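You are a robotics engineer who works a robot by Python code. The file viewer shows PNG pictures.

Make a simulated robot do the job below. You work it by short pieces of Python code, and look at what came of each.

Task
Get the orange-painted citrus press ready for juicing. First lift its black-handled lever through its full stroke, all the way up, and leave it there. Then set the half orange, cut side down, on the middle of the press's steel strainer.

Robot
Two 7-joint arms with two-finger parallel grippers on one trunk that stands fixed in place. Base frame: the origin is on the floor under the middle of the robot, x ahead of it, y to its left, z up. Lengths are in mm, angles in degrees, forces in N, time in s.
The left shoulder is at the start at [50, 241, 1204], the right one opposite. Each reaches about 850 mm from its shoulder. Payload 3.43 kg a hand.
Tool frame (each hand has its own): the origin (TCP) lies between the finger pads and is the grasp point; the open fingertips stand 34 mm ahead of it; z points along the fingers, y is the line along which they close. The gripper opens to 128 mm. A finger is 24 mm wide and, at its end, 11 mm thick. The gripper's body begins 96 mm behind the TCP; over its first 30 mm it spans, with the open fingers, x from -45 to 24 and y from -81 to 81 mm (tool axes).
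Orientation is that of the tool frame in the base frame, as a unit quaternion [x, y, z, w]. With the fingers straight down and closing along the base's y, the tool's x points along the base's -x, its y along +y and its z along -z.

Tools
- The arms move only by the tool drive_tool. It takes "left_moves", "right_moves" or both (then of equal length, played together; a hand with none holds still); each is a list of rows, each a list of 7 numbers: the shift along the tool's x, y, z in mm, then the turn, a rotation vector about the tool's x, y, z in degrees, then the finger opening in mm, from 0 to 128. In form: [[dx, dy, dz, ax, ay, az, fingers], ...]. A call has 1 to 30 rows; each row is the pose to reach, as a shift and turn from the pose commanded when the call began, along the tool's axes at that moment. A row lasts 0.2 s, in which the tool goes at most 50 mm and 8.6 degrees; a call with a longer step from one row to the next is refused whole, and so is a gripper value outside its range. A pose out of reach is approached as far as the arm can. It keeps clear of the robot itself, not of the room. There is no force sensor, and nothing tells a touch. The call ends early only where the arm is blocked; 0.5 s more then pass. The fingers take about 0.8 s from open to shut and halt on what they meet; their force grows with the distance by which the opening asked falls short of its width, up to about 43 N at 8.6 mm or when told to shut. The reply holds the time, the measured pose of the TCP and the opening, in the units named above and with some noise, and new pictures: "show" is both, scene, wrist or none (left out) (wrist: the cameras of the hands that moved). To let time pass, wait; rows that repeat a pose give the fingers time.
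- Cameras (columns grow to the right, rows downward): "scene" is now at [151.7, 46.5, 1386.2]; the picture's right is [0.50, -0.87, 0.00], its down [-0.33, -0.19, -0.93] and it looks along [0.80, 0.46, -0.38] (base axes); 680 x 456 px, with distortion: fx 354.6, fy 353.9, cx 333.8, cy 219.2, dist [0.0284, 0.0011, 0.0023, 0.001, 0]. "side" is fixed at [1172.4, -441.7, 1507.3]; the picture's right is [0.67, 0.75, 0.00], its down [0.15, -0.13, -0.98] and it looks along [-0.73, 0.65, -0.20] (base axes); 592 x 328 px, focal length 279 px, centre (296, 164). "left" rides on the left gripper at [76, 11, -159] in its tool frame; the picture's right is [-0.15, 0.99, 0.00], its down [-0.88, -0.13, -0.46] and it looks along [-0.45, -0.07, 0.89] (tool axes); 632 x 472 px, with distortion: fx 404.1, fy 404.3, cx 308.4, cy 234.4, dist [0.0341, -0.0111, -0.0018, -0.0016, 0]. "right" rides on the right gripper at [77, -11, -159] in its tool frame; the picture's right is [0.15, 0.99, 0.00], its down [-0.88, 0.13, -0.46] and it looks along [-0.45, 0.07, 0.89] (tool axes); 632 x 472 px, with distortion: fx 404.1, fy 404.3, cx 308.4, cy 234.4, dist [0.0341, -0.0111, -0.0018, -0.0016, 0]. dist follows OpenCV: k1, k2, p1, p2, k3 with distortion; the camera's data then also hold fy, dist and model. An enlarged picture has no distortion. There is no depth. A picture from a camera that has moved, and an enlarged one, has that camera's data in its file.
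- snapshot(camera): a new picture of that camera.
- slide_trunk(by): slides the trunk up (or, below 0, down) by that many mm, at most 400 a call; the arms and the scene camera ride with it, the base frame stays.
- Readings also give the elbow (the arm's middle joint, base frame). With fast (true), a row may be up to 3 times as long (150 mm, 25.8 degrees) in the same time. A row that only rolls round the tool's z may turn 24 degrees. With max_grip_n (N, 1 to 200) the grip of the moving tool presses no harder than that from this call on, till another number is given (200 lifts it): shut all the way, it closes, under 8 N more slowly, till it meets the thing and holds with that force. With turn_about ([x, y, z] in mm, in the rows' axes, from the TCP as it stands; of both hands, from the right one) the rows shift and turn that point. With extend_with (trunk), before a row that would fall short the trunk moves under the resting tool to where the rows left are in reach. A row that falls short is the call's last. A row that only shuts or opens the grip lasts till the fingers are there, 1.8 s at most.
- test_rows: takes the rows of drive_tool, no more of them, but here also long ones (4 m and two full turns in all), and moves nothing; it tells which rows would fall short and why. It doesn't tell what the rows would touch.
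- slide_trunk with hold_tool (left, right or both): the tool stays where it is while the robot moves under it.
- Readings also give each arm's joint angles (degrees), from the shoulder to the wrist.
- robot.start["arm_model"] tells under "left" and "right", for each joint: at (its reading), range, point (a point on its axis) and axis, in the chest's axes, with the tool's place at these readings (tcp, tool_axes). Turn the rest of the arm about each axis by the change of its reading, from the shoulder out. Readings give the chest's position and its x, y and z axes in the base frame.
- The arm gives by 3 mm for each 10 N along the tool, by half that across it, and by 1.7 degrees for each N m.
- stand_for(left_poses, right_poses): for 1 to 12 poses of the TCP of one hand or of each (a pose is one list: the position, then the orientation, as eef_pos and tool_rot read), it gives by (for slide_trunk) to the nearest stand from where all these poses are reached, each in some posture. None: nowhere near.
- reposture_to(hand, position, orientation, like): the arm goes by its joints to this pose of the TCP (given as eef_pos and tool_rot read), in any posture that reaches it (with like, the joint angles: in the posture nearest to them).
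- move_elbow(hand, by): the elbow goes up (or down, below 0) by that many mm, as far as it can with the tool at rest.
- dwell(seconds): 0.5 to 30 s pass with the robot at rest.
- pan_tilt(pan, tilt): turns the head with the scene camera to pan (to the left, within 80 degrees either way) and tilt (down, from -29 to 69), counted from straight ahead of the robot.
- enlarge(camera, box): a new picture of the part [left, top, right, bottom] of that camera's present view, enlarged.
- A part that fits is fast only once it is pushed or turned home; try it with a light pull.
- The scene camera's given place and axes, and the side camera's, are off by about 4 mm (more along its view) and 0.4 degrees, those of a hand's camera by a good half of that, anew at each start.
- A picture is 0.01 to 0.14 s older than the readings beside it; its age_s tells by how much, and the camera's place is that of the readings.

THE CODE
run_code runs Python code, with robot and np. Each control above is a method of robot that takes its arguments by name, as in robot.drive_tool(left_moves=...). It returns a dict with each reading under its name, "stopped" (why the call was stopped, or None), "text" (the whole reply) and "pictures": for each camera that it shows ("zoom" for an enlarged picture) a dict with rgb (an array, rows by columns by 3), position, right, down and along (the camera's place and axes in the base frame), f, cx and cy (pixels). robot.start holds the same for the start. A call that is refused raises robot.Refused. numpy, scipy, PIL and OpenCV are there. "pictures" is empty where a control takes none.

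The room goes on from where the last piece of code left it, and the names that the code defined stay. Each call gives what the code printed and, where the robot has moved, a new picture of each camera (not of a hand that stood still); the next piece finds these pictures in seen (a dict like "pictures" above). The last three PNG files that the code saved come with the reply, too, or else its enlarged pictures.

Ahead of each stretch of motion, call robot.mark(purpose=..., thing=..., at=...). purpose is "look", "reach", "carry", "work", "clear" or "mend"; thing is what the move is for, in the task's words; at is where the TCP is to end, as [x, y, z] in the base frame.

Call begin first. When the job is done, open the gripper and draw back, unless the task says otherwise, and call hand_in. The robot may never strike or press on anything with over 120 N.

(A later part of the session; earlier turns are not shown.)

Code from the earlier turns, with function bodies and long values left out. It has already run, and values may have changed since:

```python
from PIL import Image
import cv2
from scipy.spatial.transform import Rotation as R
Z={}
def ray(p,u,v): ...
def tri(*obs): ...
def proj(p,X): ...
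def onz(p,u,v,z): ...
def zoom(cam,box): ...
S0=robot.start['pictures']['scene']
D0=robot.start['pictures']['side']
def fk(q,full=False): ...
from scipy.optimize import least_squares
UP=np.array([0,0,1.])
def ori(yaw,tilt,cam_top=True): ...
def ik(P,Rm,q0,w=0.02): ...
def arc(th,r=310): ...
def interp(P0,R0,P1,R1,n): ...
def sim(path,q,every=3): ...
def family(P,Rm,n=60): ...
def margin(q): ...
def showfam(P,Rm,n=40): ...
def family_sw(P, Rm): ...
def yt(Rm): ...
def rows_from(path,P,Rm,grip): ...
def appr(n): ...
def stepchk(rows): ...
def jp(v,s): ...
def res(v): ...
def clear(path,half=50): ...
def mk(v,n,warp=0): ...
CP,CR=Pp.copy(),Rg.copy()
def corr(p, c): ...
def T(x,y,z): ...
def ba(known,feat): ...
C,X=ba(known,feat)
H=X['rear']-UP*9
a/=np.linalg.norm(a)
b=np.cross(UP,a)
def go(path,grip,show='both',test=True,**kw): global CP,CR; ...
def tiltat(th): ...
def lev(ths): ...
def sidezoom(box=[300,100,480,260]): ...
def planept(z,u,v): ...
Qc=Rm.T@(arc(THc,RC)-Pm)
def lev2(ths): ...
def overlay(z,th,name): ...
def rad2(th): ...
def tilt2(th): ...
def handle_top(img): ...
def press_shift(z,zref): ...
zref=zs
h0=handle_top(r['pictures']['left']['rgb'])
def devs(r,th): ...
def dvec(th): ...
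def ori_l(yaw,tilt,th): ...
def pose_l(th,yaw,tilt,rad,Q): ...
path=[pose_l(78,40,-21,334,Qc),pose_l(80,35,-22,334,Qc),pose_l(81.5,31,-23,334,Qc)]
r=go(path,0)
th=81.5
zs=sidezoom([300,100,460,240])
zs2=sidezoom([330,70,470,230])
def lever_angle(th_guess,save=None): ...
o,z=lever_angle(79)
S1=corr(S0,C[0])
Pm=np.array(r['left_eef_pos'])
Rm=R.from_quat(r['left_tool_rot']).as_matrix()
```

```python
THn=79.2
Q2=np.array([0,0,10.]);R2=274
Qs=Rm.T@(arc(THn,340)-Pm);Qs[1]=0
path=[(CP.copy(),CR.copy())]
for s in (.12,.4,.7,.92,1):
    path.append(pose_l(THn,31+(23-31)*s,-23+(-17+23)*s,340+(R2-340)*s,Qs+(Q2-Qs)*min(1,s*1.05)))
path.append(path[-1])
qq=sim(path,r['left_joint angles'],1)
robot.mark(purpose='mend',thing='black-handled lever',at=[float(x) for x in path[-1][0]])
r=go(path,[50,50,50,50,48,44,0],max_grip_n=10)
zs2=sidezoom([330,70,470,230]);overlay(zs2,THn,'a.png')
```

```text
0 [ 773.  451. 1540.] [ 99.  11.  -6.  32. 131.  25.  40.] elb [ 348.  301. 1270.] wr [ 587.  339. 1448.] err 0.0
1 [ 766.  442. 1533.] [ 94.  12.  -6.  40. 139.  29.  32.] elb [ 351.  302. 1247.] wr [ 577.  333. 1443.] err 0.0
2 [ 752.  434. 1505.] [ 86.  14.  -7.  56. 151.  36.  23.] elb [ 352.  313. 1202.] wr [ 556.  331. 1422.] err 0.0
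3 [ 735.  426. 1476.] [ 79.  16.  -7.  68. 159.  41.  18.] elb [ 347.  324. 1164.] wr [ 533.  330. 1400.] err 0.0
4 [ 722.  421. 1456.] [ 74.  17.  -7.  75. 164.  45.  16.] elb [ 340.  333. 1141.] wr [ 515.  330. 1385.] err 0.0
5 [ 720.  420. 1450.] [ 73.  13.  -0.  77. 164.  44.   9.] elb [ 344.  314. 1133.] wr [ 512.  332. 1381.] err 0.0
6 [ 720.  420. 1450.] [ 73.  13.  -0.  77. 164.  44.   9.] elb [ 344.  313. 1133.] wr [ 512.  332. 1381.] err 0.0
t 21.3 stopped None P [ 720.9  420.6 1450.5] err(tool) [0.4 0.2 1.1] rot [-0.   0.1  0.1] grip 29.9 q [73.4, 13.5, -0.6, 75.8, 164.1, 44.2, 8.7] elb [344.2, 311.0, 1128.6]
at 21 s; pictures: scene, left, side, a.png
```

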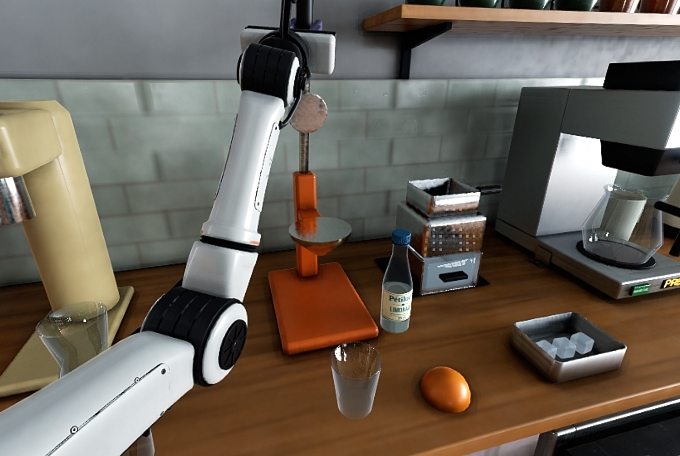

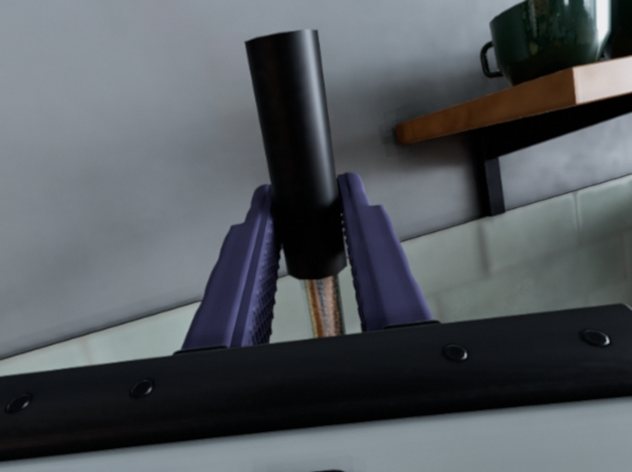

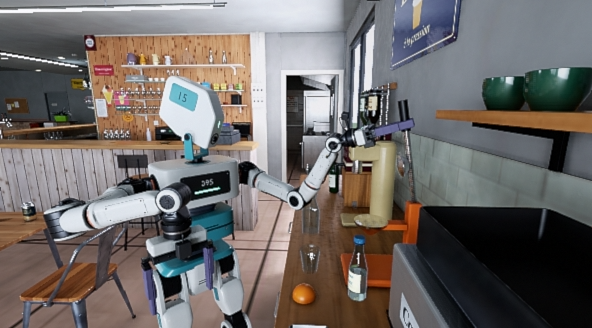

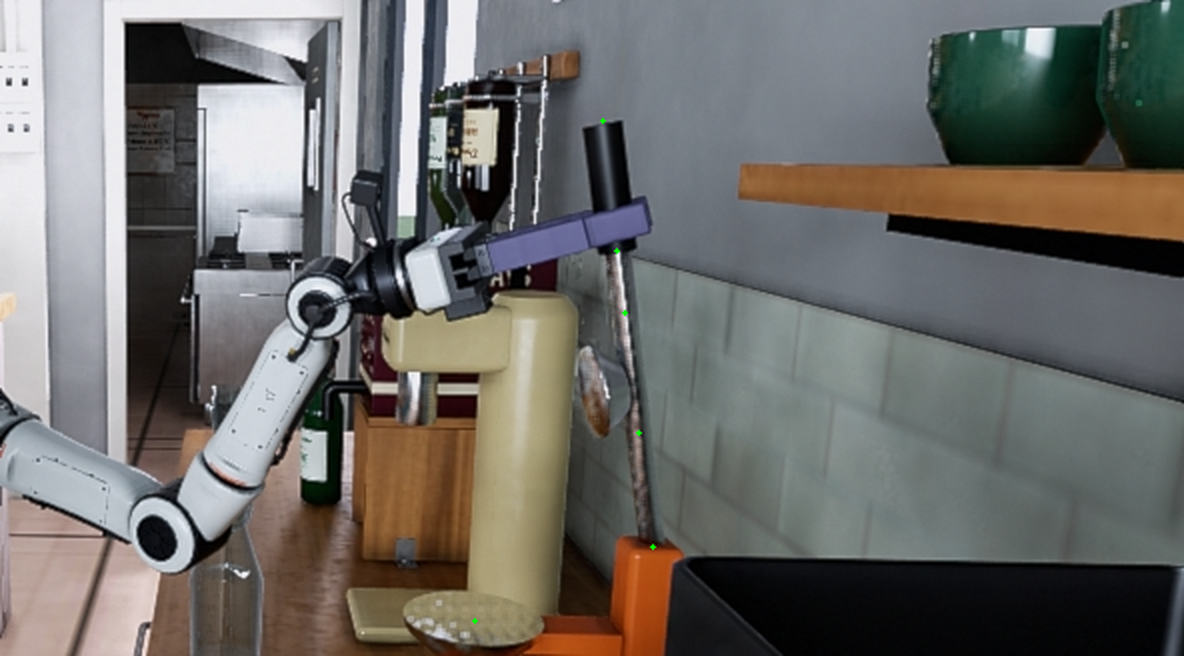

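```python
def edge_angle(th_guess,rr=(325,335)):
    from scipy.ndimage import map_coordinates
    c=proj(D0,arc(th_guess,330))[0]
    z=corr(zoom('side',[int(c[0]-45),int(c[1]-25),int(c[0]+45),int(c[1]+25)]),C[1])
    g=z['rgb'].astype(float).max(2);out=[]
    ths=np.arange(th_guess-8,th_guess+6,.02)
    for x in rr:
        uv=proj(z,np.array([arc(t,x) for t in ths]));val=map_coordinates(g,[uv[:,1],uv[:,0]],order=1)
        idx=np.where(val<np.median(val[-40:])*0.6)[0]
        out.append(ths[idx[-1]]-np.degrees(15/x))
    return round(float(np.mean(out)),2)
th=THn;ang=edge_angle(th);print('start',ang,devs(r,th));off=ang-th
robot.mark(purpose='work',thing='black-handled lever',at=[float(x) for x in pose_l(90,23,-17,R2,Q2)[0]])
for nxt in (83.5,88,92.5,97,101):
    r=go([pose_l(t,23-max(0,t-88)*.25,-17,R2,Q2) for t in (th+(nxt-th)*.55,nxt)],0);th=nxt
    zs=sidezoom([300,100,460,240]);dr,dt=devs(r,th);ps=press_shift(zs,zref);ang=edge_angle(th)
    print(th,'lever',ang,'dev r,t',round(dr,1),round(dt,1),'press',ps)
    if dt<-5.5 or th+off-ang>1.6 or max(abs(ps[0]),abs(ps[1]))>1: break
zs2=sidezoom([330,70,470,230]);overlay(zs2,th,'a.png')
```

```text
start 79.28 (0.5283696851102636, 0.8723743771846518)
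t 22.6 stopped None P [ 733.5  426.8 1455.4] err(tool) [ 3.8  6.9 -3. ] rot [-0.5  0.5  0.3] grip 30.1 q [74.6, 11.5, 3.4, 71.8, 164.5, 40.2, 5.8] elb [350.2, 304.5, 1143.6]
83.5 lever 80.32 dev r,t 3.2 -6.0 press (0, 0, 1.0)
at 23 s; pictures: scene, left, side, a.png
```

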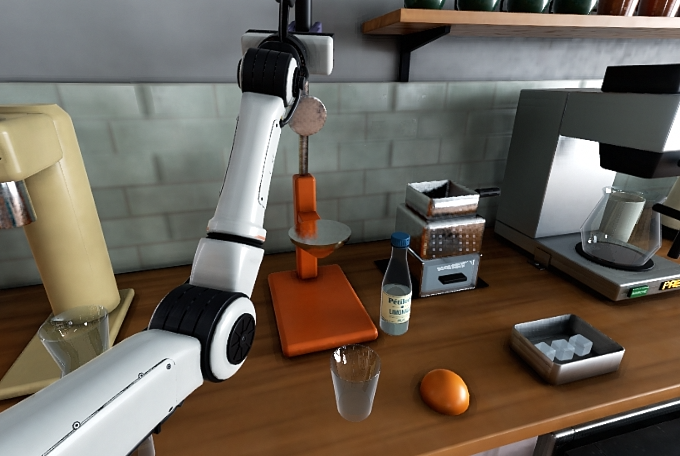

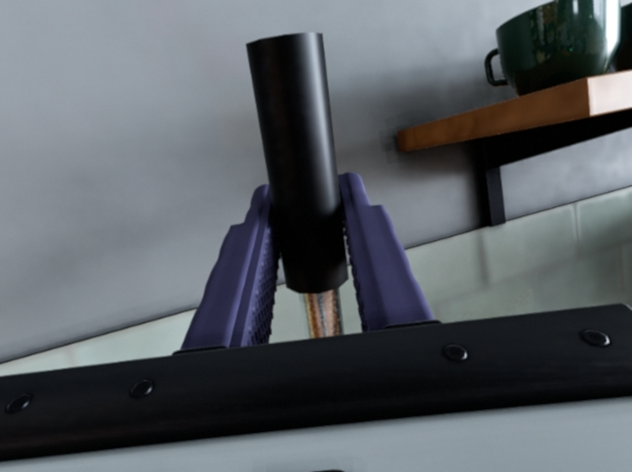

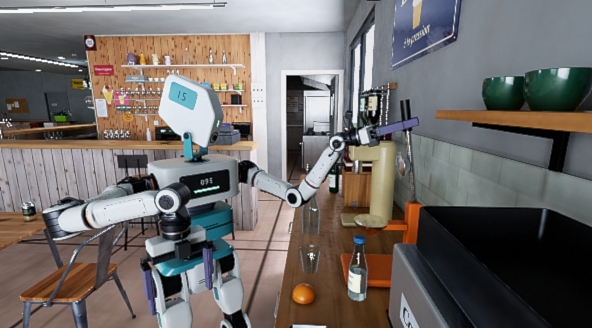

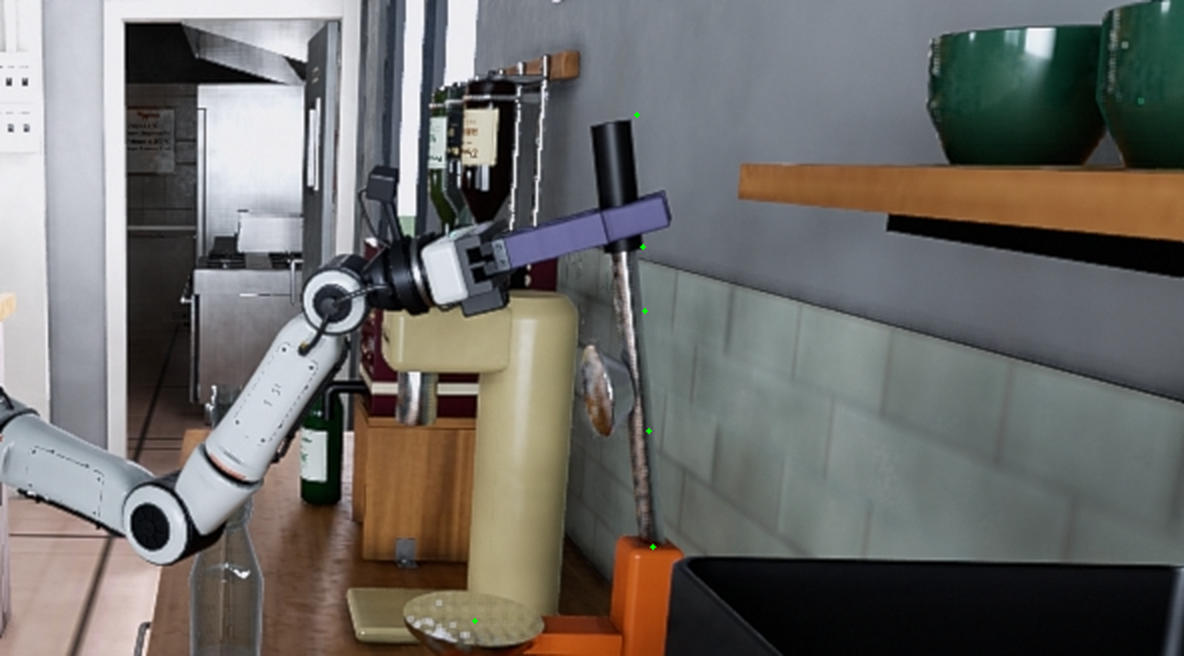

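```python
Z['so']=corr(zoom('scene',[395,358,495,425]),C[0])
Z['do']=corr(zoom('side',[276,279,330,309]),C[1])
Z['ss']=corr(zoom('scene',[275,205,365,265]),C[0])
Z['ds']=corr(zoom('side',[342,207,396,237]),C[1])
for k in ('so','do','ss','ds'): Image.fromarray(Z[k]['rgb']).save(k+'.png')
im=Image.new('RGB',(1280,790))
im.paste(Image.fromarray(Z['so']['rgb']),(0,0));im.paste(Image.fromarray(Z['do']['rgb']),(684,0));im.paste(Image.fromarray(Z['ds']['rgb']),(684,456));im.save('m.png')
Image.fromarray(Z['ss']['rgb']).save('ss.png');Image.fromarray(Z['ds']['rgb']).save('ds.png')
```

```text
at 23 s; pictures: m.png, ss.png, ds.png
```

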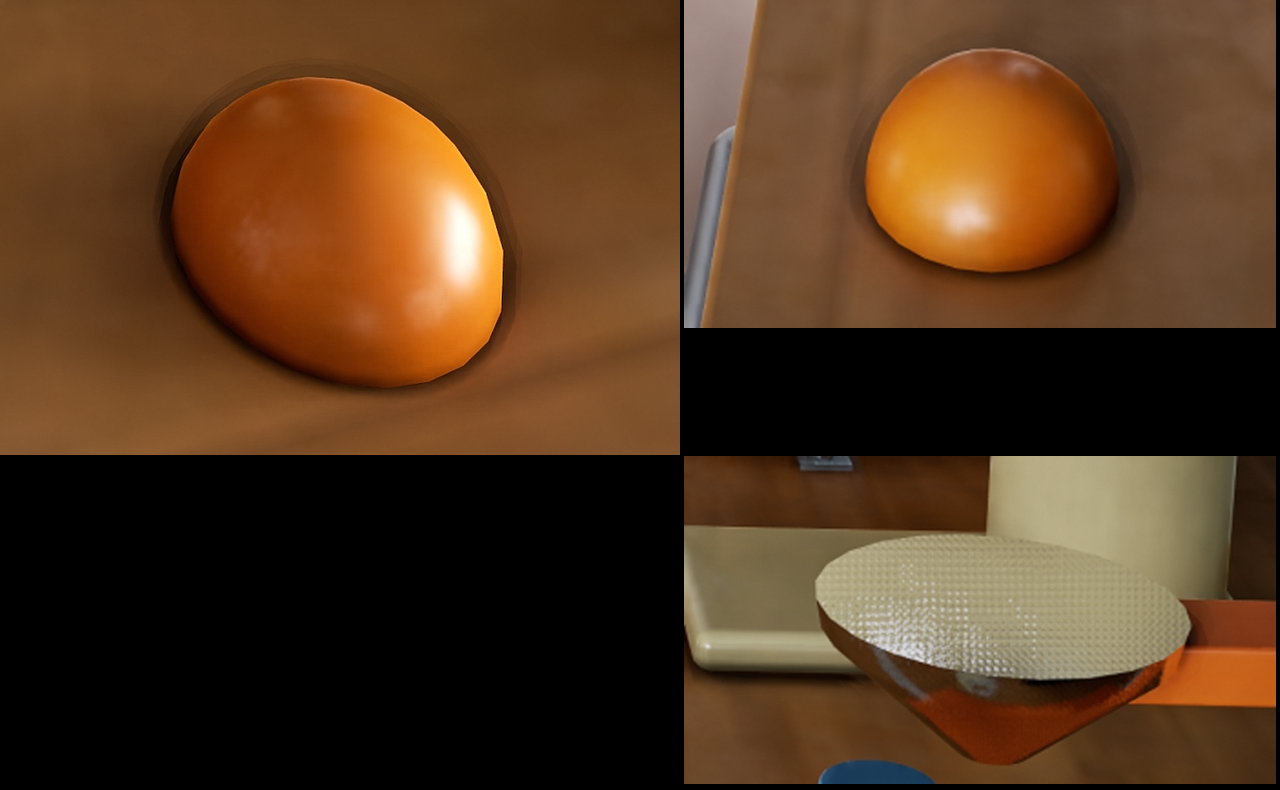

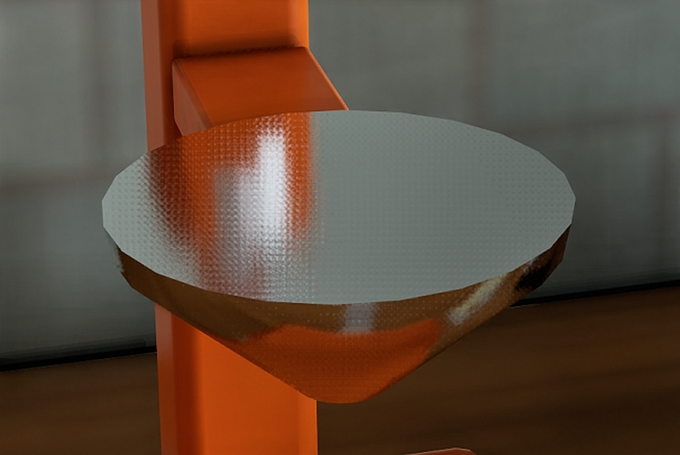

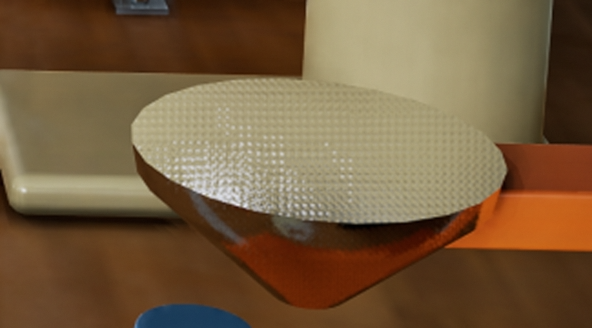

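```python
def hull_dist(z,M,pts):
    uv=proj(z,M).astype(np.float32);h=cv2.convexHull(uv)[:,0].astype(int if False else float)
    idx=cv2.convexHull(uv,returnPoints=False)[:,0];h=proj(z,M)[idx]
    e=np.roll(h,-1,0)-h;n=np.stack([e[:,1],-e[:,0]],1);n/=np.linalg.norm(n,axis=1)[:,None]+1e-12
    if ((h.mean(0)-h[0])@n[0])>0:n=-n
    return np.array([np.max(((np.array(p)-h)*n).sum(1)) for p in pts])
ph=np.linspace(0,2*np.pi,72,endpoint=False)
def dome(x):
    el=np.linspace(0,np.pi/2,24)
    return np.array([[x[0]+x[3]*np.cos(e)*np.cos(p),x[1]+x[3]*np.cos(e)*np.sin(p),x[2]+x[4]*np.sin(e)] for e in el for p in ph])
def disc(x): return np.stack([x[0]+x[3]*np.cos(ph),x[1]+x[3]*np.sin(ph),x[2]+0*ph],1)
so=[(310,77),(350,81),(405,103),(455,147),(486,192),(503,255),(501,312),(489,345),(463,369),(425,384),(385,388),(330,380),(270,355),(215,312),(185,268),(172,215),(182,165),(210,120),(260,87)]
do=[(x-684,y) for x,y in [(992,48),(1040,58),(1085,92),(1110,138),(1119,185),(1110,220),(1075,252),(1035,267),(995,272),(940,264),(895,240),(870,205),(866,175),(877,128),(905,87),(945,58)]]
s=least_squares(lambda x:np.r_[hull_dist(Z['so'],dome(x),so),hull_dist(Z['do'],dome(x),do)],[603,97,912,36,36],diff_step=1e-4);OR=s.x;print('orange',OR.round(1),np.abs(s.fun).max().round(1))
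ss=[(102,200),(117,175),(150,151),(200,131),(255,118),(320,111),(380,111),(440,118),(495,131),(540,152),(565,175),(576,200),(571,225),(550,248),(510,273),(455,291),(390,302),(325,304),(255,299),(195,286),(148,267),(116,245),(104,222)]
ds=[(132,128),(145,108),(180,88),(230,77),(290,76),(350,82),(410,97),(460,118),(495,143),(507,168),(497,193),(465,212),(420,222),(365,224),(300,219),(240,207),(185,188),(148,165)]
s=least_squares(lambda x:np.r_[hull_dist(Z['ss'],disc(x),ss),hull_dist(Z['ds'],disc(x),ds)],[664,360,1116,58],diff_step=1e-4);SR=s.x;print('strainer',SR.round(1),np.abs(s.fun).max().round(1),(SR[:3]-H)@a,(SR[:3]-H)@b)
G=tri((corr(Z['s2'],C[0]),167,168),(corr(Z['d0'],C[1]),180,160));print('glass',G)
print(r['text'])
```

```text
orange [605.5  96.6 919.8  36.8  35.8] 3.2
strainer [ 664.6  358.5 1119.1   58. ] 2.7 143.17603677918083 0.9122128105797817
glass (array([ 515.6,  210.2, 1005.4]), [1.2, 1.2])
time_s: 22.6
left_eef_pos: [733.5, 426.8, 1455.4]
left_tool_rot: [0.583, 0.1, 0.787, -0.177]
left_grip_width: 30.1
left_joint angles: [74.6, 11.5, 3.4, 71.8, 164.5, 40.2, 5.8]
left_elbow: [350.2, 304.5, 1143.6]
right_eef_pos: [516.0, -242.3, 1062.9]
right_tool_rot: [0.001, 1.0, 0.0, -0.001]
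right_grip_width: 128.1
right_joint angles: [94.9, 41.5, -80.0, 85.5, -87.3, 103.4, -135.3]
right_elbow: [295.2, -430.5, 1228.5]
left joints allow a turn about the tool's z of: [180.0, -220.0]
trunk travel left (down, up): [-375.0, 26.0]
chest position: [-0.7, -0.4, 1205.5]
chest axes: [[1.0, 0.0, 0.0002], [0.0, 1.0, 0.0022], [-0.0002, -0.0022, 1.0]]
head pan, tilt: [29.7, 22.2]
at 23 s; pictures: none, as the robot has not moved
```

```python
from scipy.interpolate import CubicSpline, PchipInterpolator
from scipy.spatial.transform import RotationSpline
def spline(way,vmax=40,amax=7.0,ease=True,nmin=1):
    P=np.array([w[0] for w in way]);Rs=R.from_matrix([w[1] for w in way])
    seg=np.maximum(np.linalg.norm(np.diff(P,axis=0),axis=1)/vmax,np.degrees((Rs[:-1].inv()*Rs[1:]).magnitude())/amax)
    t=np.r_[0,np.cumsum(seg)];ps=PchipInterpolator(t,P)
    rv=PchipInterpolator(t,(Rs[0].inv()*Rs).as_rotvec())
    n=max(nmin,int(np.ceil(t[-1]))+2)
    w=np.ones(n);w[0]=.4;w[-1]=.3
    if n>4: w[1]=.8;w[-2]=.7
    u=np.cumsum(w)/w.sum()*t[-1]
    return [(ps(x),(Rs[0]*R.from_rotvec(rv(x))).as_matrix()) for x in u]
TILT=30
CORNER=np.array([-12,0,34.])
def hold_pose(base,yaw,lift=2.5,ahead=3):
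    Rr=ori(yaw,TILT);h=np.array([np.cos(np.radians(yaw)),np.sin(np.radians(yaw)),0])
    return (np.array(base)+UP*lift+h*ahead-Rr@CORNER,Rr)
Go=hold_pose(OR[:3],30);print(Go[0])
Pre=(Go[0]-Go[1][:,2]*50+UP*35,Go[1])
way=[(CP,CR),(CP-CR[:,2]*70,CR),(np.array([610,330,1370.]),ori(27,-3)),(np.array([570,190,1220.]),ori(30,16)),(np.array([540,85,1080.]),ori(30,27)),Pre]
pathA=spline(way,42)
qq=sim(pathA,r['left_joint angles'],2)
print(len(pathA),stepchk(rows_from(pathA,CP,CR,50)))
Gs=hold_pose(SR[:3],36)
later=[Go,hold_pose(OR[:3]+[0,5,90],30),hold_pose([615,200,1150],32),hold_pose(SR[:3]+[0,0,30],36),Gs,(Gs[0]-Gs[1][:,2]*100+UP*20,Gs[1])]
qq=sim([p for i in range(len(later)) for p in interp(*([Pre]+later)[i],*later[i],3)],qq,3)
print(robot.test_rows(left_moves=rows_from(pathA+later,CP,CR,100))['text'])
```

```text
[587.81089026  86.4083173  949.69044851]
1 [ 689.  418. 1440.] [ 69.   2.  14.  87. 164.  46.  -9.] elb [ 347.  255. 1113.] wr [ 482.  330. 1371.] err 0.0
3 [ 636.  373. 1405.] [ 63.  -7.  12. 104. 156.  60.  -8.] elb [ 333.  211. 1079.] wr [ 426.  276. 1357.] err 0.0
5 [ 605.  317. 1358.] [ 59. -17.   6. 111. 141.  74.  -5.] elb [ 316.  155. 1069.] wr [ 395.  208. 1354.] err 0.0
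7 [ 588.  262. 1302.] [ 53. -23.  -2. 113. 130.  81.   1.] elb [ 288.  120. 1047.] wr [ 383.  149. 1331.] err 0.0
9 [ 575.  208. 1242.] [ 46. -23. -13. 113. 125.  89.  11.] elb [ 266.  116. 1019.] wr [ 376.   94. 1298.] err 0.0
11 [ 559.  156. 1181.] [ 39. -23. -23. 111. 122.  96.  21.] elb [242. 113. 996.] wr [ 367.   45. 1261.] err 0.0
13 [ 543.  106. 1119.] [ 33. -23. -31. 108. 121. 100.  31.] elb [217. 111. 977.] wr [ 3.580e+02 -1.000e+00  1.217e+03] err 0.0
15 [ 543.   74. 1049.] [ 27. -23. -35. 102. 122.  97.  41.] elb [190. 111. 960.] wr [ 363.  -30. 1162.] err 0.0
17 [ 550.   65. 1010.] [ 24. -22. -35.  97. 123.  94.  46.] elb [181. 114. 953.] wr [ 373.  -37. 1128.] err 0.0
18 (np.float64(41.8), np.float64(6.5))
2 [588.  86. 950.] [ 24. -18. -31.  89. 127.  84.  53.] elb [184. 138. 944.] wr [ 411.  -16. 1068.] err 0.0
5 [ 588.   91. 1040.] [ 32. -21. -28.  95. 127.  93.  42.] elb [215. 121. 971.] wr [ 411.  -11. 1158.] err 0.0
8 [ 598.  189. 1180.] [ 51. -18. -15. 101. 133. 104.  22.] elb [ 291.  141. 1035.] wr [ 424.   81. 1298.] err 0.0
11 [ 648.  346. 1179.] [ 56.  -4.   1.  95. 145.  94.  16.] elb [ 317.  219. 1046.] wr [ 483.  226. 1297.] err 0.0
14 [ 648.  346. 1149.] [ 51.  -4.   1.  96. 145.  91.  17.] elb [ 303.  219. 1026.] wr [ 483.  226. 1267.] err 0.0
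17 [ 578.  296. 1219.] [ 57.  -9.  -5. 108. 138. 109.  11.] elb [ 316.  190. 1053.] wr [ 413.  175. 1337.] err 0.0
every row is in reach
at 23 s; pictures: scene, side
```

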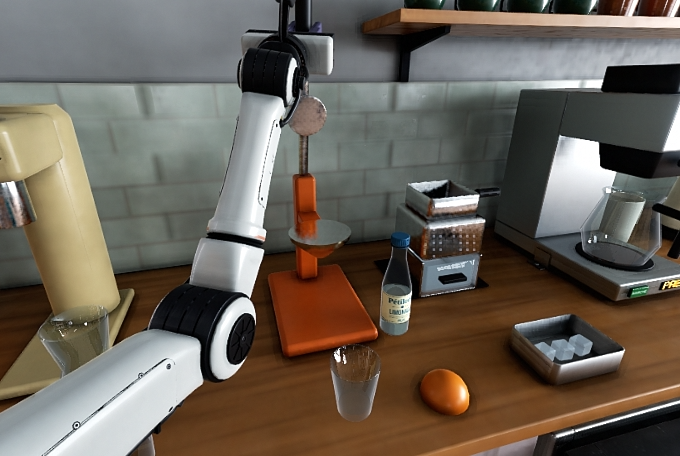

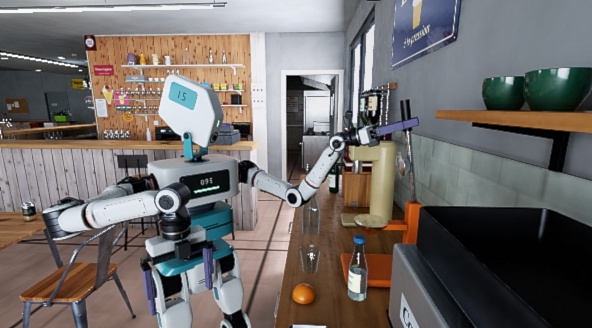

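```python
back=-CR[:,2]
path=[(CP+back*d,CR.copy()) for d in (0,8,35,65,80)]
robot.mark(purpose='clear',thing='black-handled lever',at=[float(x) for x in path[-1][0]])
r=go(path,[56,60,68,76,80],max_grip_n=200)
ang=edge_angle(80);print('lever',ang)
if ang>79:
    way=[(CP,CR),(np.array([605,320,1365.]),ori(27,-3)),(np.array([568,185,1220.]),ori(30,16)),(np.array([542,76,1080.]),ori(30,27)),Pre]
    pathA=spline(way,42)
    robot.mark(purpose='reach',thing='half orange',at=[float(x) for x in Go[0]])
    r=go(pathA,np.linspace(82,102,len(pathA)))
    print('lever',edge_angle(80))
    Z['lo']=corr(zoom('left',[190,110,450,305]),C[2])
```

```text
t 24.4 stopped None P [ 664.1  406.  1429.5] err(tool) [-0.2 -0.9  0.6] rot [0.2 0.1 0.1] grip 80.0 q [65.4, 0.6, 13.2, 94.6, 163.6, 49.9, -8.4] elb [340.4, 249.2, 1093.0]
lever 80.32
t 28.0 stopped None P [ 552.6   64.2 1011.6] err(tool) [2.5 1.6 0.5] rot [ 0.3 -0.1 -0.2] grip 102.1 q [30.6, -15.4, -40.7, 96.7, 131.3, 101.5, 51.4] elb [212.5, 144.7, 959.7]
lever 80.33
at 28 s; pictures: scene, left, side, 101_zoom.png, 104_zoom.png, 105_zoom.png
```

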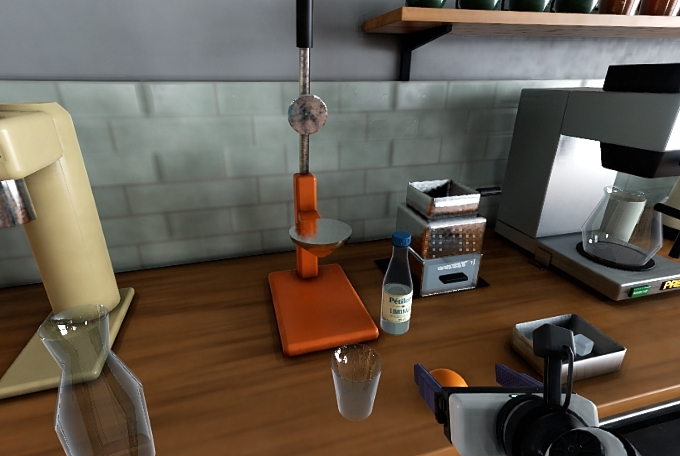

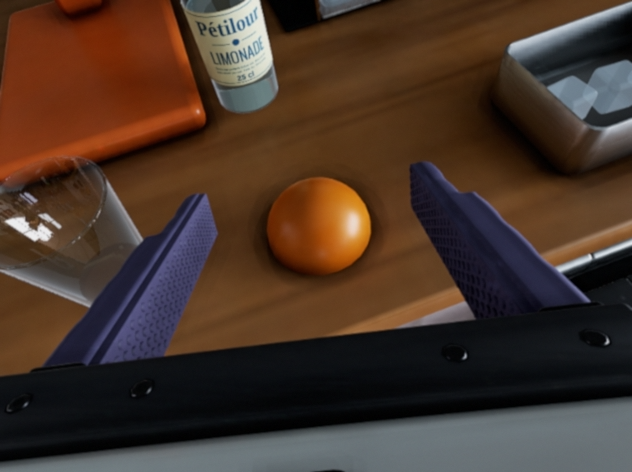

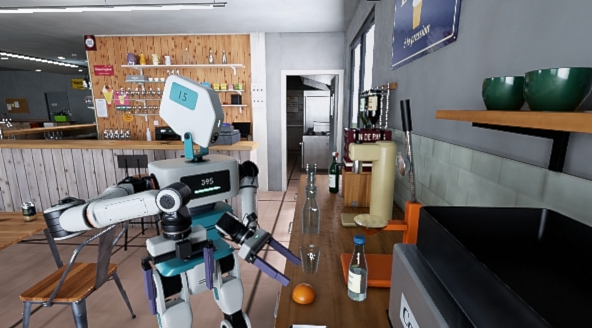

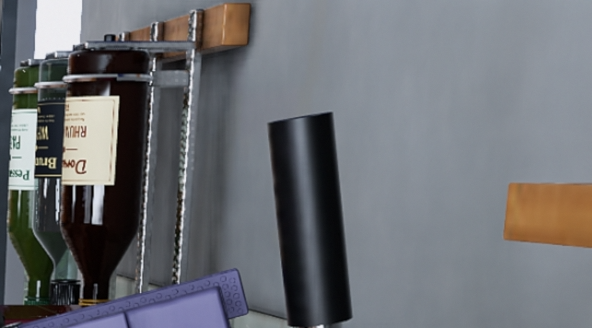

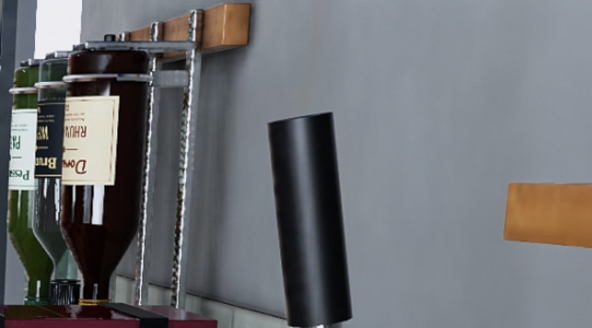

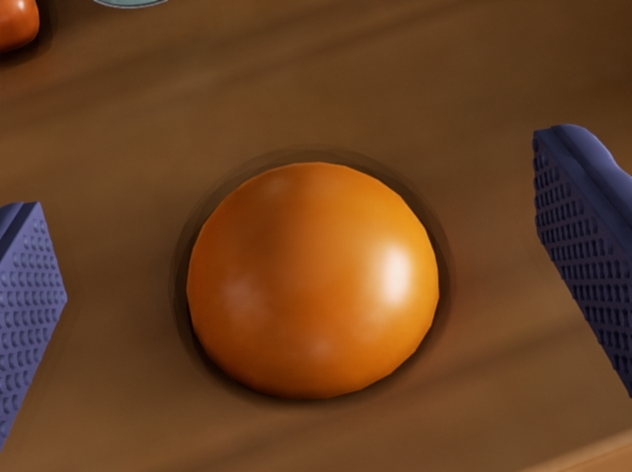

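```python
lo=[(315,162),(350,167),(390,188),(420,220),(436,258),(439,285),(433,312),(415,347),(385,377),(350,394),(315,399),(280,396),(245,383),(215,358),(195,325),(187,288),(193,250),(212,212),(242,183),(278,166)]
s=least_squares(lambda x:np.r_[hull_dist(Z['so'],dome(x),so)/2.5,hull_dist(Z['do'],dome(x),do)/2.5,hull_dist(Z['lo'],dome(x),lo)/1.5],OR,diff_step=1e-4);print('orange',s.x.round(1),np.abs(s.fun).max().round(1));OR2=s.x
s=least_squares(lambda x:hull_dist(Z['lo'],dome(np.r_[x,36.8,35.8]),lo),OR[:3],diff_step=1e-4);print('wrist only',s.x.round(1))
Pm=np.array(r['left_eef_pos']);Rm=R.from_quat(r['left_tool_rot']).as_matrix()
z=corr(zoom('side',[255,245,335,310]),C[1]);im=cv2.resize(z['rgb'],None,fx=2,fy=2,interpolation=cv2.INTER_CUBIC)
for sg in(-1,1):
    for x in(-12,12):
        for yy in (51,62):
            u,v=proj(z,T(x,sg*yy,34))[0]*2;cv2.circle(im,(int(u),int(v)),2,(0,255,0),-1)
for u,v in proj(z,disc(OR2)[::4])*2: cv2.circle(im,(int(u),int(v)),1,(0,255,255),-1)
Image.fromarray(im).save('a.png')
print(proj(Z['lo'],np.array([T(-12,-51,34),T(12,-51,34),T(-12,51,34),T(12,51,34)])).round(0))
```

```text
orange [605.3  96.3 919.4  36.6  36.1] 2.5
wrist only [606.   96.5 917.7]
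[[ 71. 297.]
 [ 43. 196.]
 [537. 234.]
 [533. 126.]]
at 28 s; pictures: a.png
```

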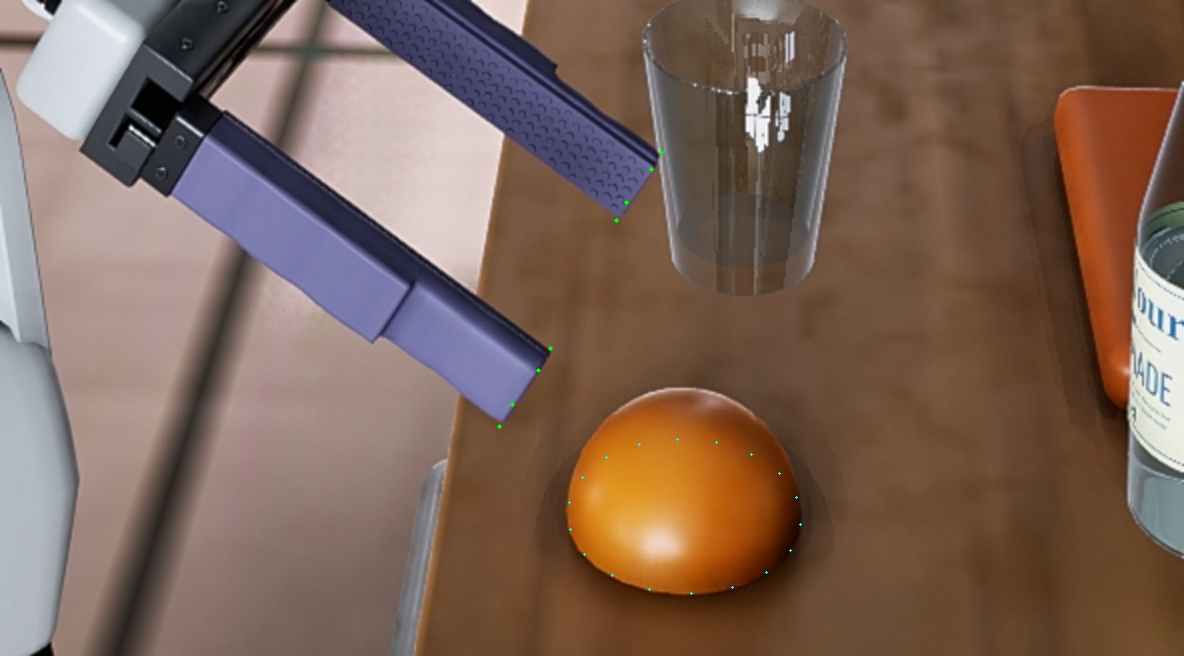

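```python
Go=hold_pose([OR2[0],OR2[1],919.5],30,lift=2.0,ahead=3)
mid=(Go[0]-Go[1][:,2]*12+UP*16,Go[1])
path=spline([(CP,CR),mid,Go],25)
g=list(np.linspace(100,90,len(path)));path.append(Go);g.append(0)
robot.mark(purpose='reach',thing='half orange',at=[float(x) for x in Go[0]])
r=go(path,g,max_grip_n=15)
z=corr(zoom('side',[265,265,335,315]),C[1]);Z['lo2']=corr(zoom('left',[190,130,450,325]),C[2])
```

```text
t 31.8 stopped None P [591.8  86.8 951.6] err(tool) [4.4 1.5 2.2] rot [-0.   0.1 -0.1] grip 65.3 q [29.3, -10.7, -38.2, 88.3, 135.1, 90.6, 58.6] elb [210.6, 170.8, 948.8]
at 32 s; pictures: scene, left, side, 110_zoom.png, 111_zoom.png
```

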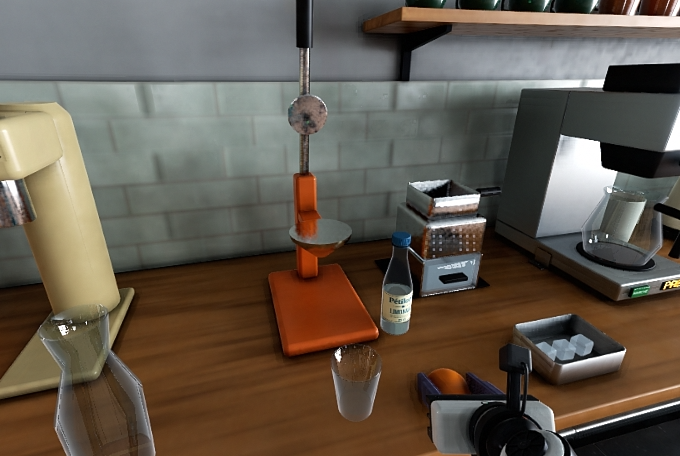

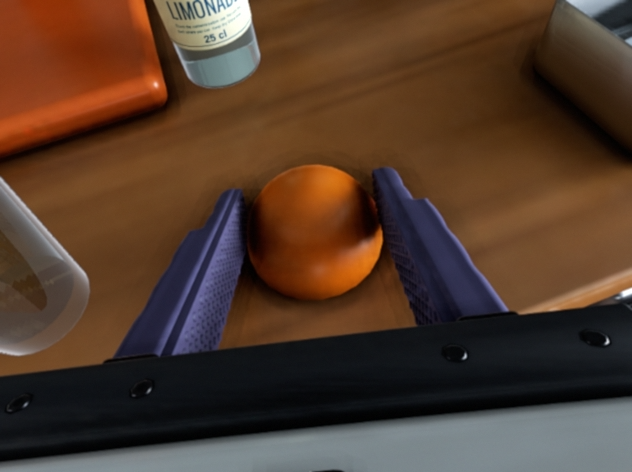

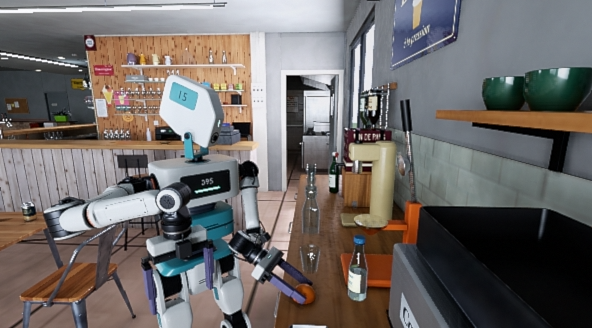

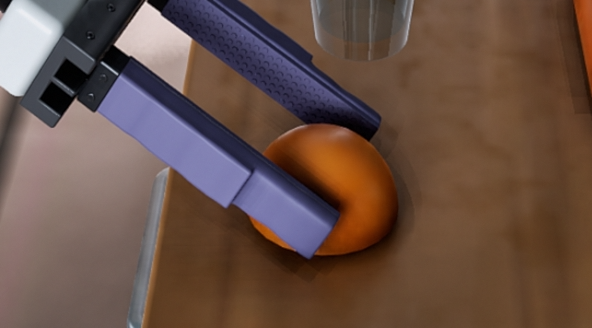

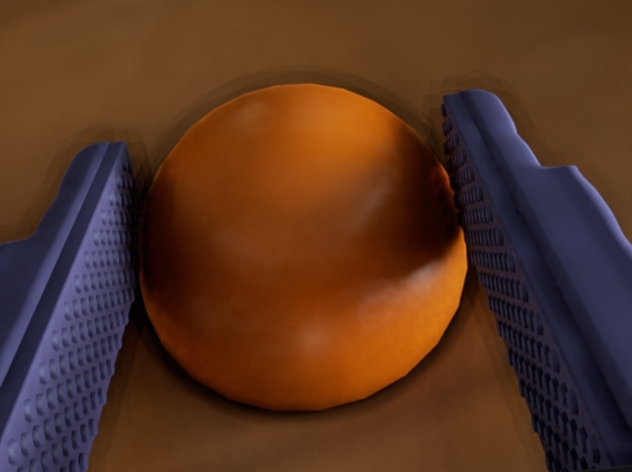

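```python
lo2=[(305,83),(350,92),(395,117),(435,160),(460,210),(467,250),(458,298),(438,340),(405,375),(365,400),(320,410),(275,410),(230,397),(190,372),(160,335),(143,290),(140,240),(148,190),(175,145),(215,108),(260,88)]
s=least_squares(lambda x:hull_dist(Z['lo2'],dome(np.r_[x,OR2[3:]]),lo2),OR2[:3],diff_step=1e-4);print('gripped',s.x.round(1),np.abs(s.fun).max().round(1))
Pm=np.array(r['left_eef_pos']);Rm=R.from_quat(r['left_tool_rot']).as_matrix();Pgrip=Pm.copy()
print('in tool',(Rm.T@(s.x-Pm)).round(1))
path=[(CP+UP*d,CR.copy()) for d in (4,14,28,38)]
robot.mark(purpose='carry',thing='half orange',at=[float(x) for x in hold_pose(SR[:3],36)[0]])
r=go(path,0)
Z['do3']=corr(zoom('side',[265,255,335,305]),C[1]);Z['lo3']=corr(zoom('left',[190,130,450,325]),C[2])
```

```text
gripped [608.4  96.4 914.1] 5.8
in tool [-22.9  -0.1  35.4]
t 33.1 stopped None P [589.2  85.5 987.5] err(tool) [1.1 1.3 0.7] rot [ 0.1 -0.  -0.2] grip 64.6 q [32.1, -11.9, -37.5, 91.4, 135.8, 94.8, 54.3] elb [222.9, 164.4, 959.2]
at 33 s; pictures: scene, left, side, 115_zoom.png, 116_zoom.png
```

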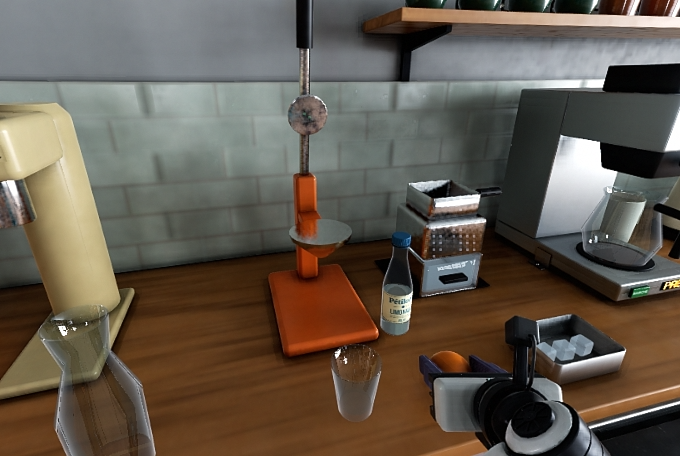

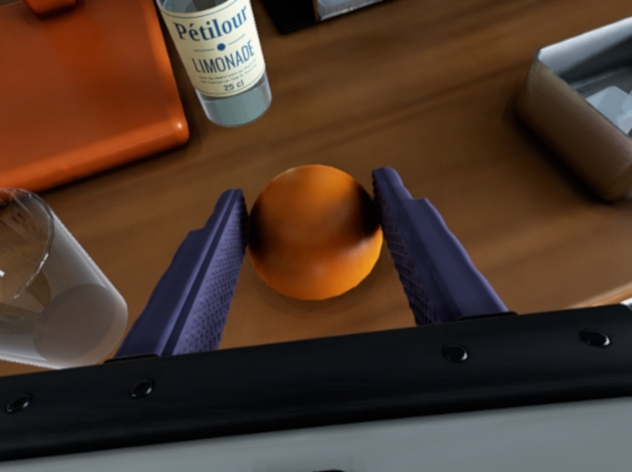

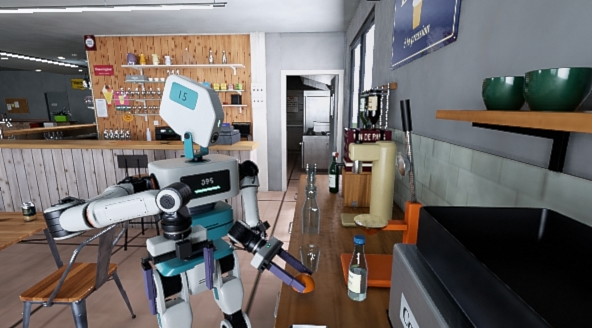

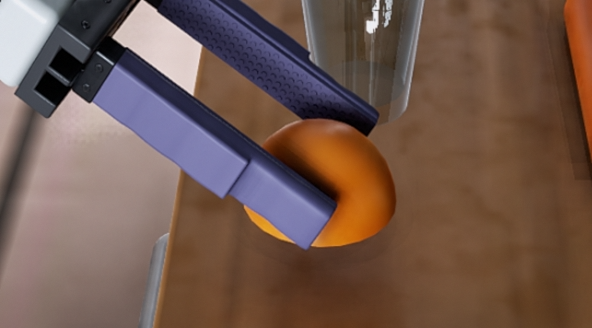

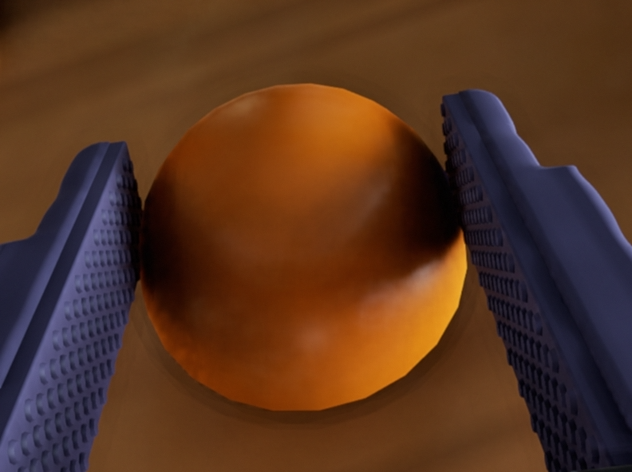

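```python
lat=ori(30,30)[:,1]
def f(x):
    y=x[:5].copy();y[:3]+=lat*x[5]
    return np.r_[hull_dist(Z['so'],dome(x),so)/4,hull_dist(Z['do'],dome(x),do)/4,hull_dist(Z['lo'],dome(x),lo)/1.5,hull_dist(Z['lo2'],dome(y),lo2)/2]
s=least_squares(f,np.r_[OR2,1.],diff_step=1e-4);print(s.x.round(1))
OT=Rm.T@(s.x[:3]+lat*s.x[5]-Pgrip);print('orange base in tool',OT.round(1))
def orange_pose(base,yaw):
    Rr=ori(yaw,TILT);return (np.array(base,float)-Rr@OT,Rr)
Above=orange_pose(SR[:3]+[0,0,22],36)
way=[(CP,CR),orange_pose([606,112,1060],30),orange_pose([615,185,1145],32),orange_pose([645,295,1162],35),Above]
path=spline(way,32)
BOT=X['cap'];GL=G[0]
for p,Rr in path:
    o=p+Rr@OT;tip=p+Rr@np.array([-12,45,34]);body=p+Rr@np.array([-45,-81,-96]);lt=p+Rr@np.array([-12,-45,34])
    print(o.round(0),'bottle',round(np.linalg.norm((o-BOT)[:2])),round(np.linalg.norm((tip-BOT)[:2])),'strainer',round(np.linalg.norm((o-SR[:3])[:2])),'body-glass',round(np.linalg.norm((body-GL)[:2])),round(body[2]-GL[2]))
robot.mark(purpose='carry',thing='half orange',at=[float(x) for x in orange_pose(SR[:3],36)[0]])
r=go(path,0)
Z['ds2']=corr(zoom('side',[325,190,405,240]),C[1]);Z['ls2']=corr(zoom('left',[160,110,480,350]),C[2]);Z['ss2']=corr(zoom('scene',[260,180,380,270]),C[0])
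```

```text
[605.2  96.1 917.9  35.8  38.6   1.6]
orange base in tool [-21.2   0.2  30.9]
[602.  94. 966.] bottle 171 183 strainer 272 body-glass 122 4
[603.  97. 992.] bottle 168 181 strainer 269 body-glass 120 30
[ 604.  102. 1023.] bottle 164 176 strainer 264 body-glass 114 60
[ 605.  109. 1051.] bottle 157 169 strainer 256 body-glass 107 88
[ 607.  120. 1078.] bottle 149 159 strainer 246 body-glass 98 116
[ 609.  138. 1107.] bottle 135 142 strainer 228 body-glass 83 144
[ 612.  161. 1131.] bottle 120 121 strainer 205 body-glass 66 168
[ 615.  185. 1145.] bottle 107 100 strainer 180 body-glass 51 182
[ 621.  212. 1152.] bottle 95 78 strainer 153 body-glass 41 190
[ 629.  242. 1158.] bottle 89 57 strainer 122 body-glass 46 195
[ 638.  273. 1161.] bottle 92 49 strainer 89 body-glass 65 199
[ 647.  303. 1162.] bottle 106 60 strainer 59 body-glass 90 199
[ 656.  331. 1154.] bottle 124 82 strainer 29 body-glass 116 192
[ 662.  350. 1145.] bottle 139 99 strainer 9 body-glass 134 183
[ 665.  358. 1141.] bottle 146 106 strainer 0 body-glass 142 178
t 36.4 stopped None P [ 653.6  349.6 1175.2] err(tool) [1.3 0.9 1.6] rot [ 0.1 -0.1 -0.3] grip 64.6 q [55.6, -4.5, 2.1, 93.5, 144.7, 92.6, 15.8] elb [316.2, 219.9, 1047.9]
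at 36 s; pictures: scene, left, side, 120_zoom.png, 121_zoom.png, 122_zoom.png
```

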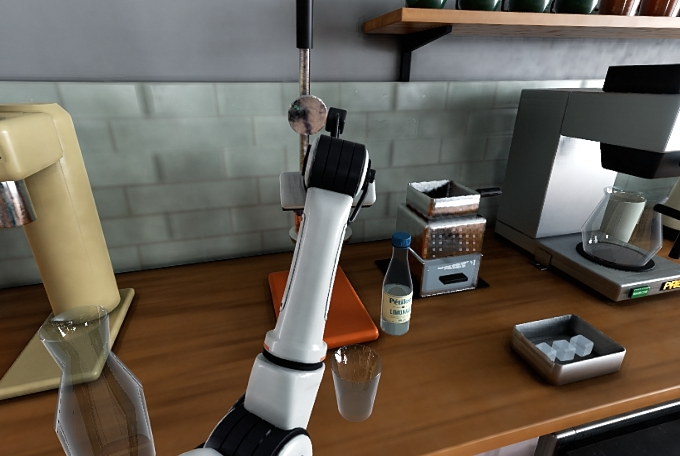

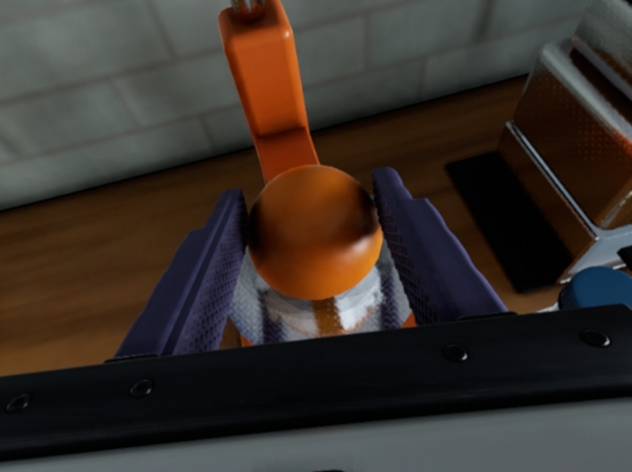

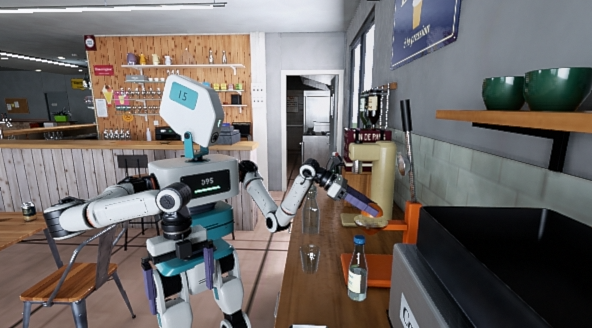

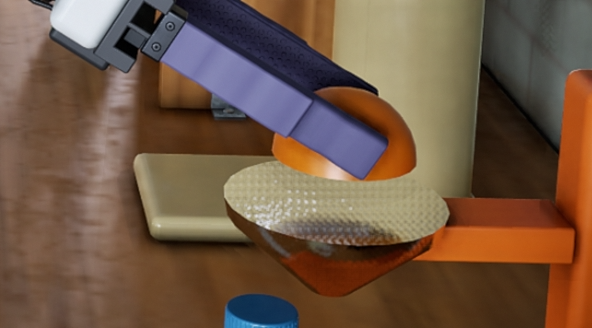

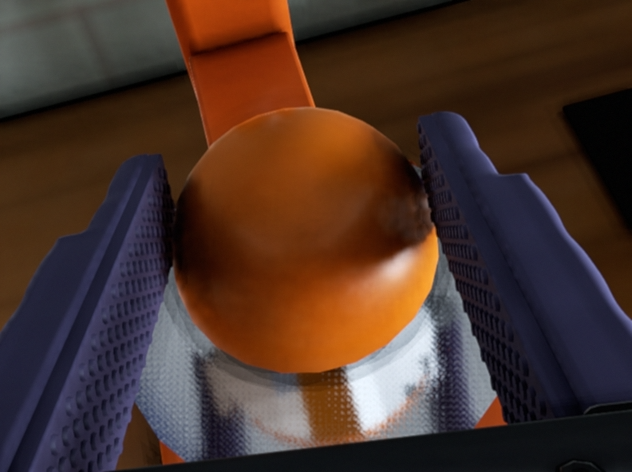

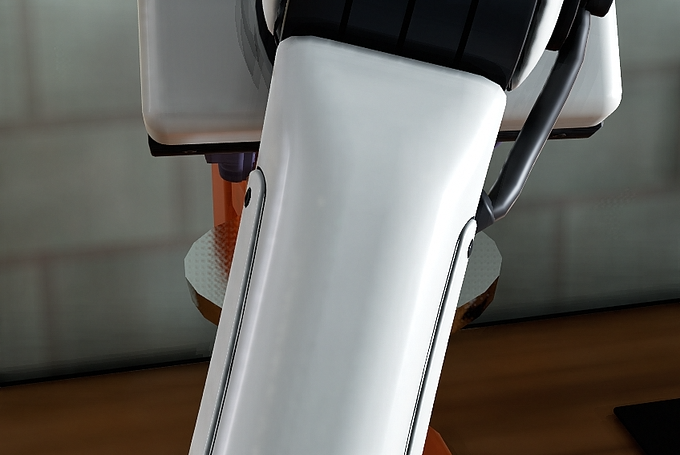

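```python
Pm=np.array(r['left_eef_pos']);Rm=R.from_quat(r['left_tool_rot']).as_matrix()
Oc=Pm+Rm@OT;print('orange base',Oc.round(1),'minus strainer',(Oc-SR[:3]).round(1))
ims=[]
for k in ('ds2','ls2'):
    z=Z[k];im=cv2.resize(z['rgb'],None,fx=2,fy=2,interpolation=cv2.INTER_CUBIC)
    for u,v in proj(z,disc(SR)[::2])*2: cv2.circle(im,(int(u),int(v)),2,(0,255,0),-1)
    for u,v in proj(z,disc(np.r_[Oc,35.8])[::3])*2: cv2.circle(im,(int(u),int(v)),2,(0,255,255),-1)
    Image.fromarray(im).save(k+'.png')
# strainer rim seen by the wrist camera
rim=[(135,400),(150,430),(172,458),(497,398),(478,428)]
s=least_squares(lambda x:np.r_[hull_dist(Z['ss'],disc(x),ss)/3,hull_dist(Z['ds'],disc(x),ds)/3,hull_dist(Z['ls2'],disc(x),rim)/1.5],SR,diff_step=1e-4);print(s.x.round(1),s.fun[-5:].round(1));SR2=s.x
```

```text
orange base [ 666.8  358.9 1141.4] minus strainer [ 2.1  0.4 22.4]
[ 664.7  358.5 1119.    57.9] [-2.  -0.3  1.6 -0.8  0.1]
at 36 s; pictures: ds2.png, ls2.png
```

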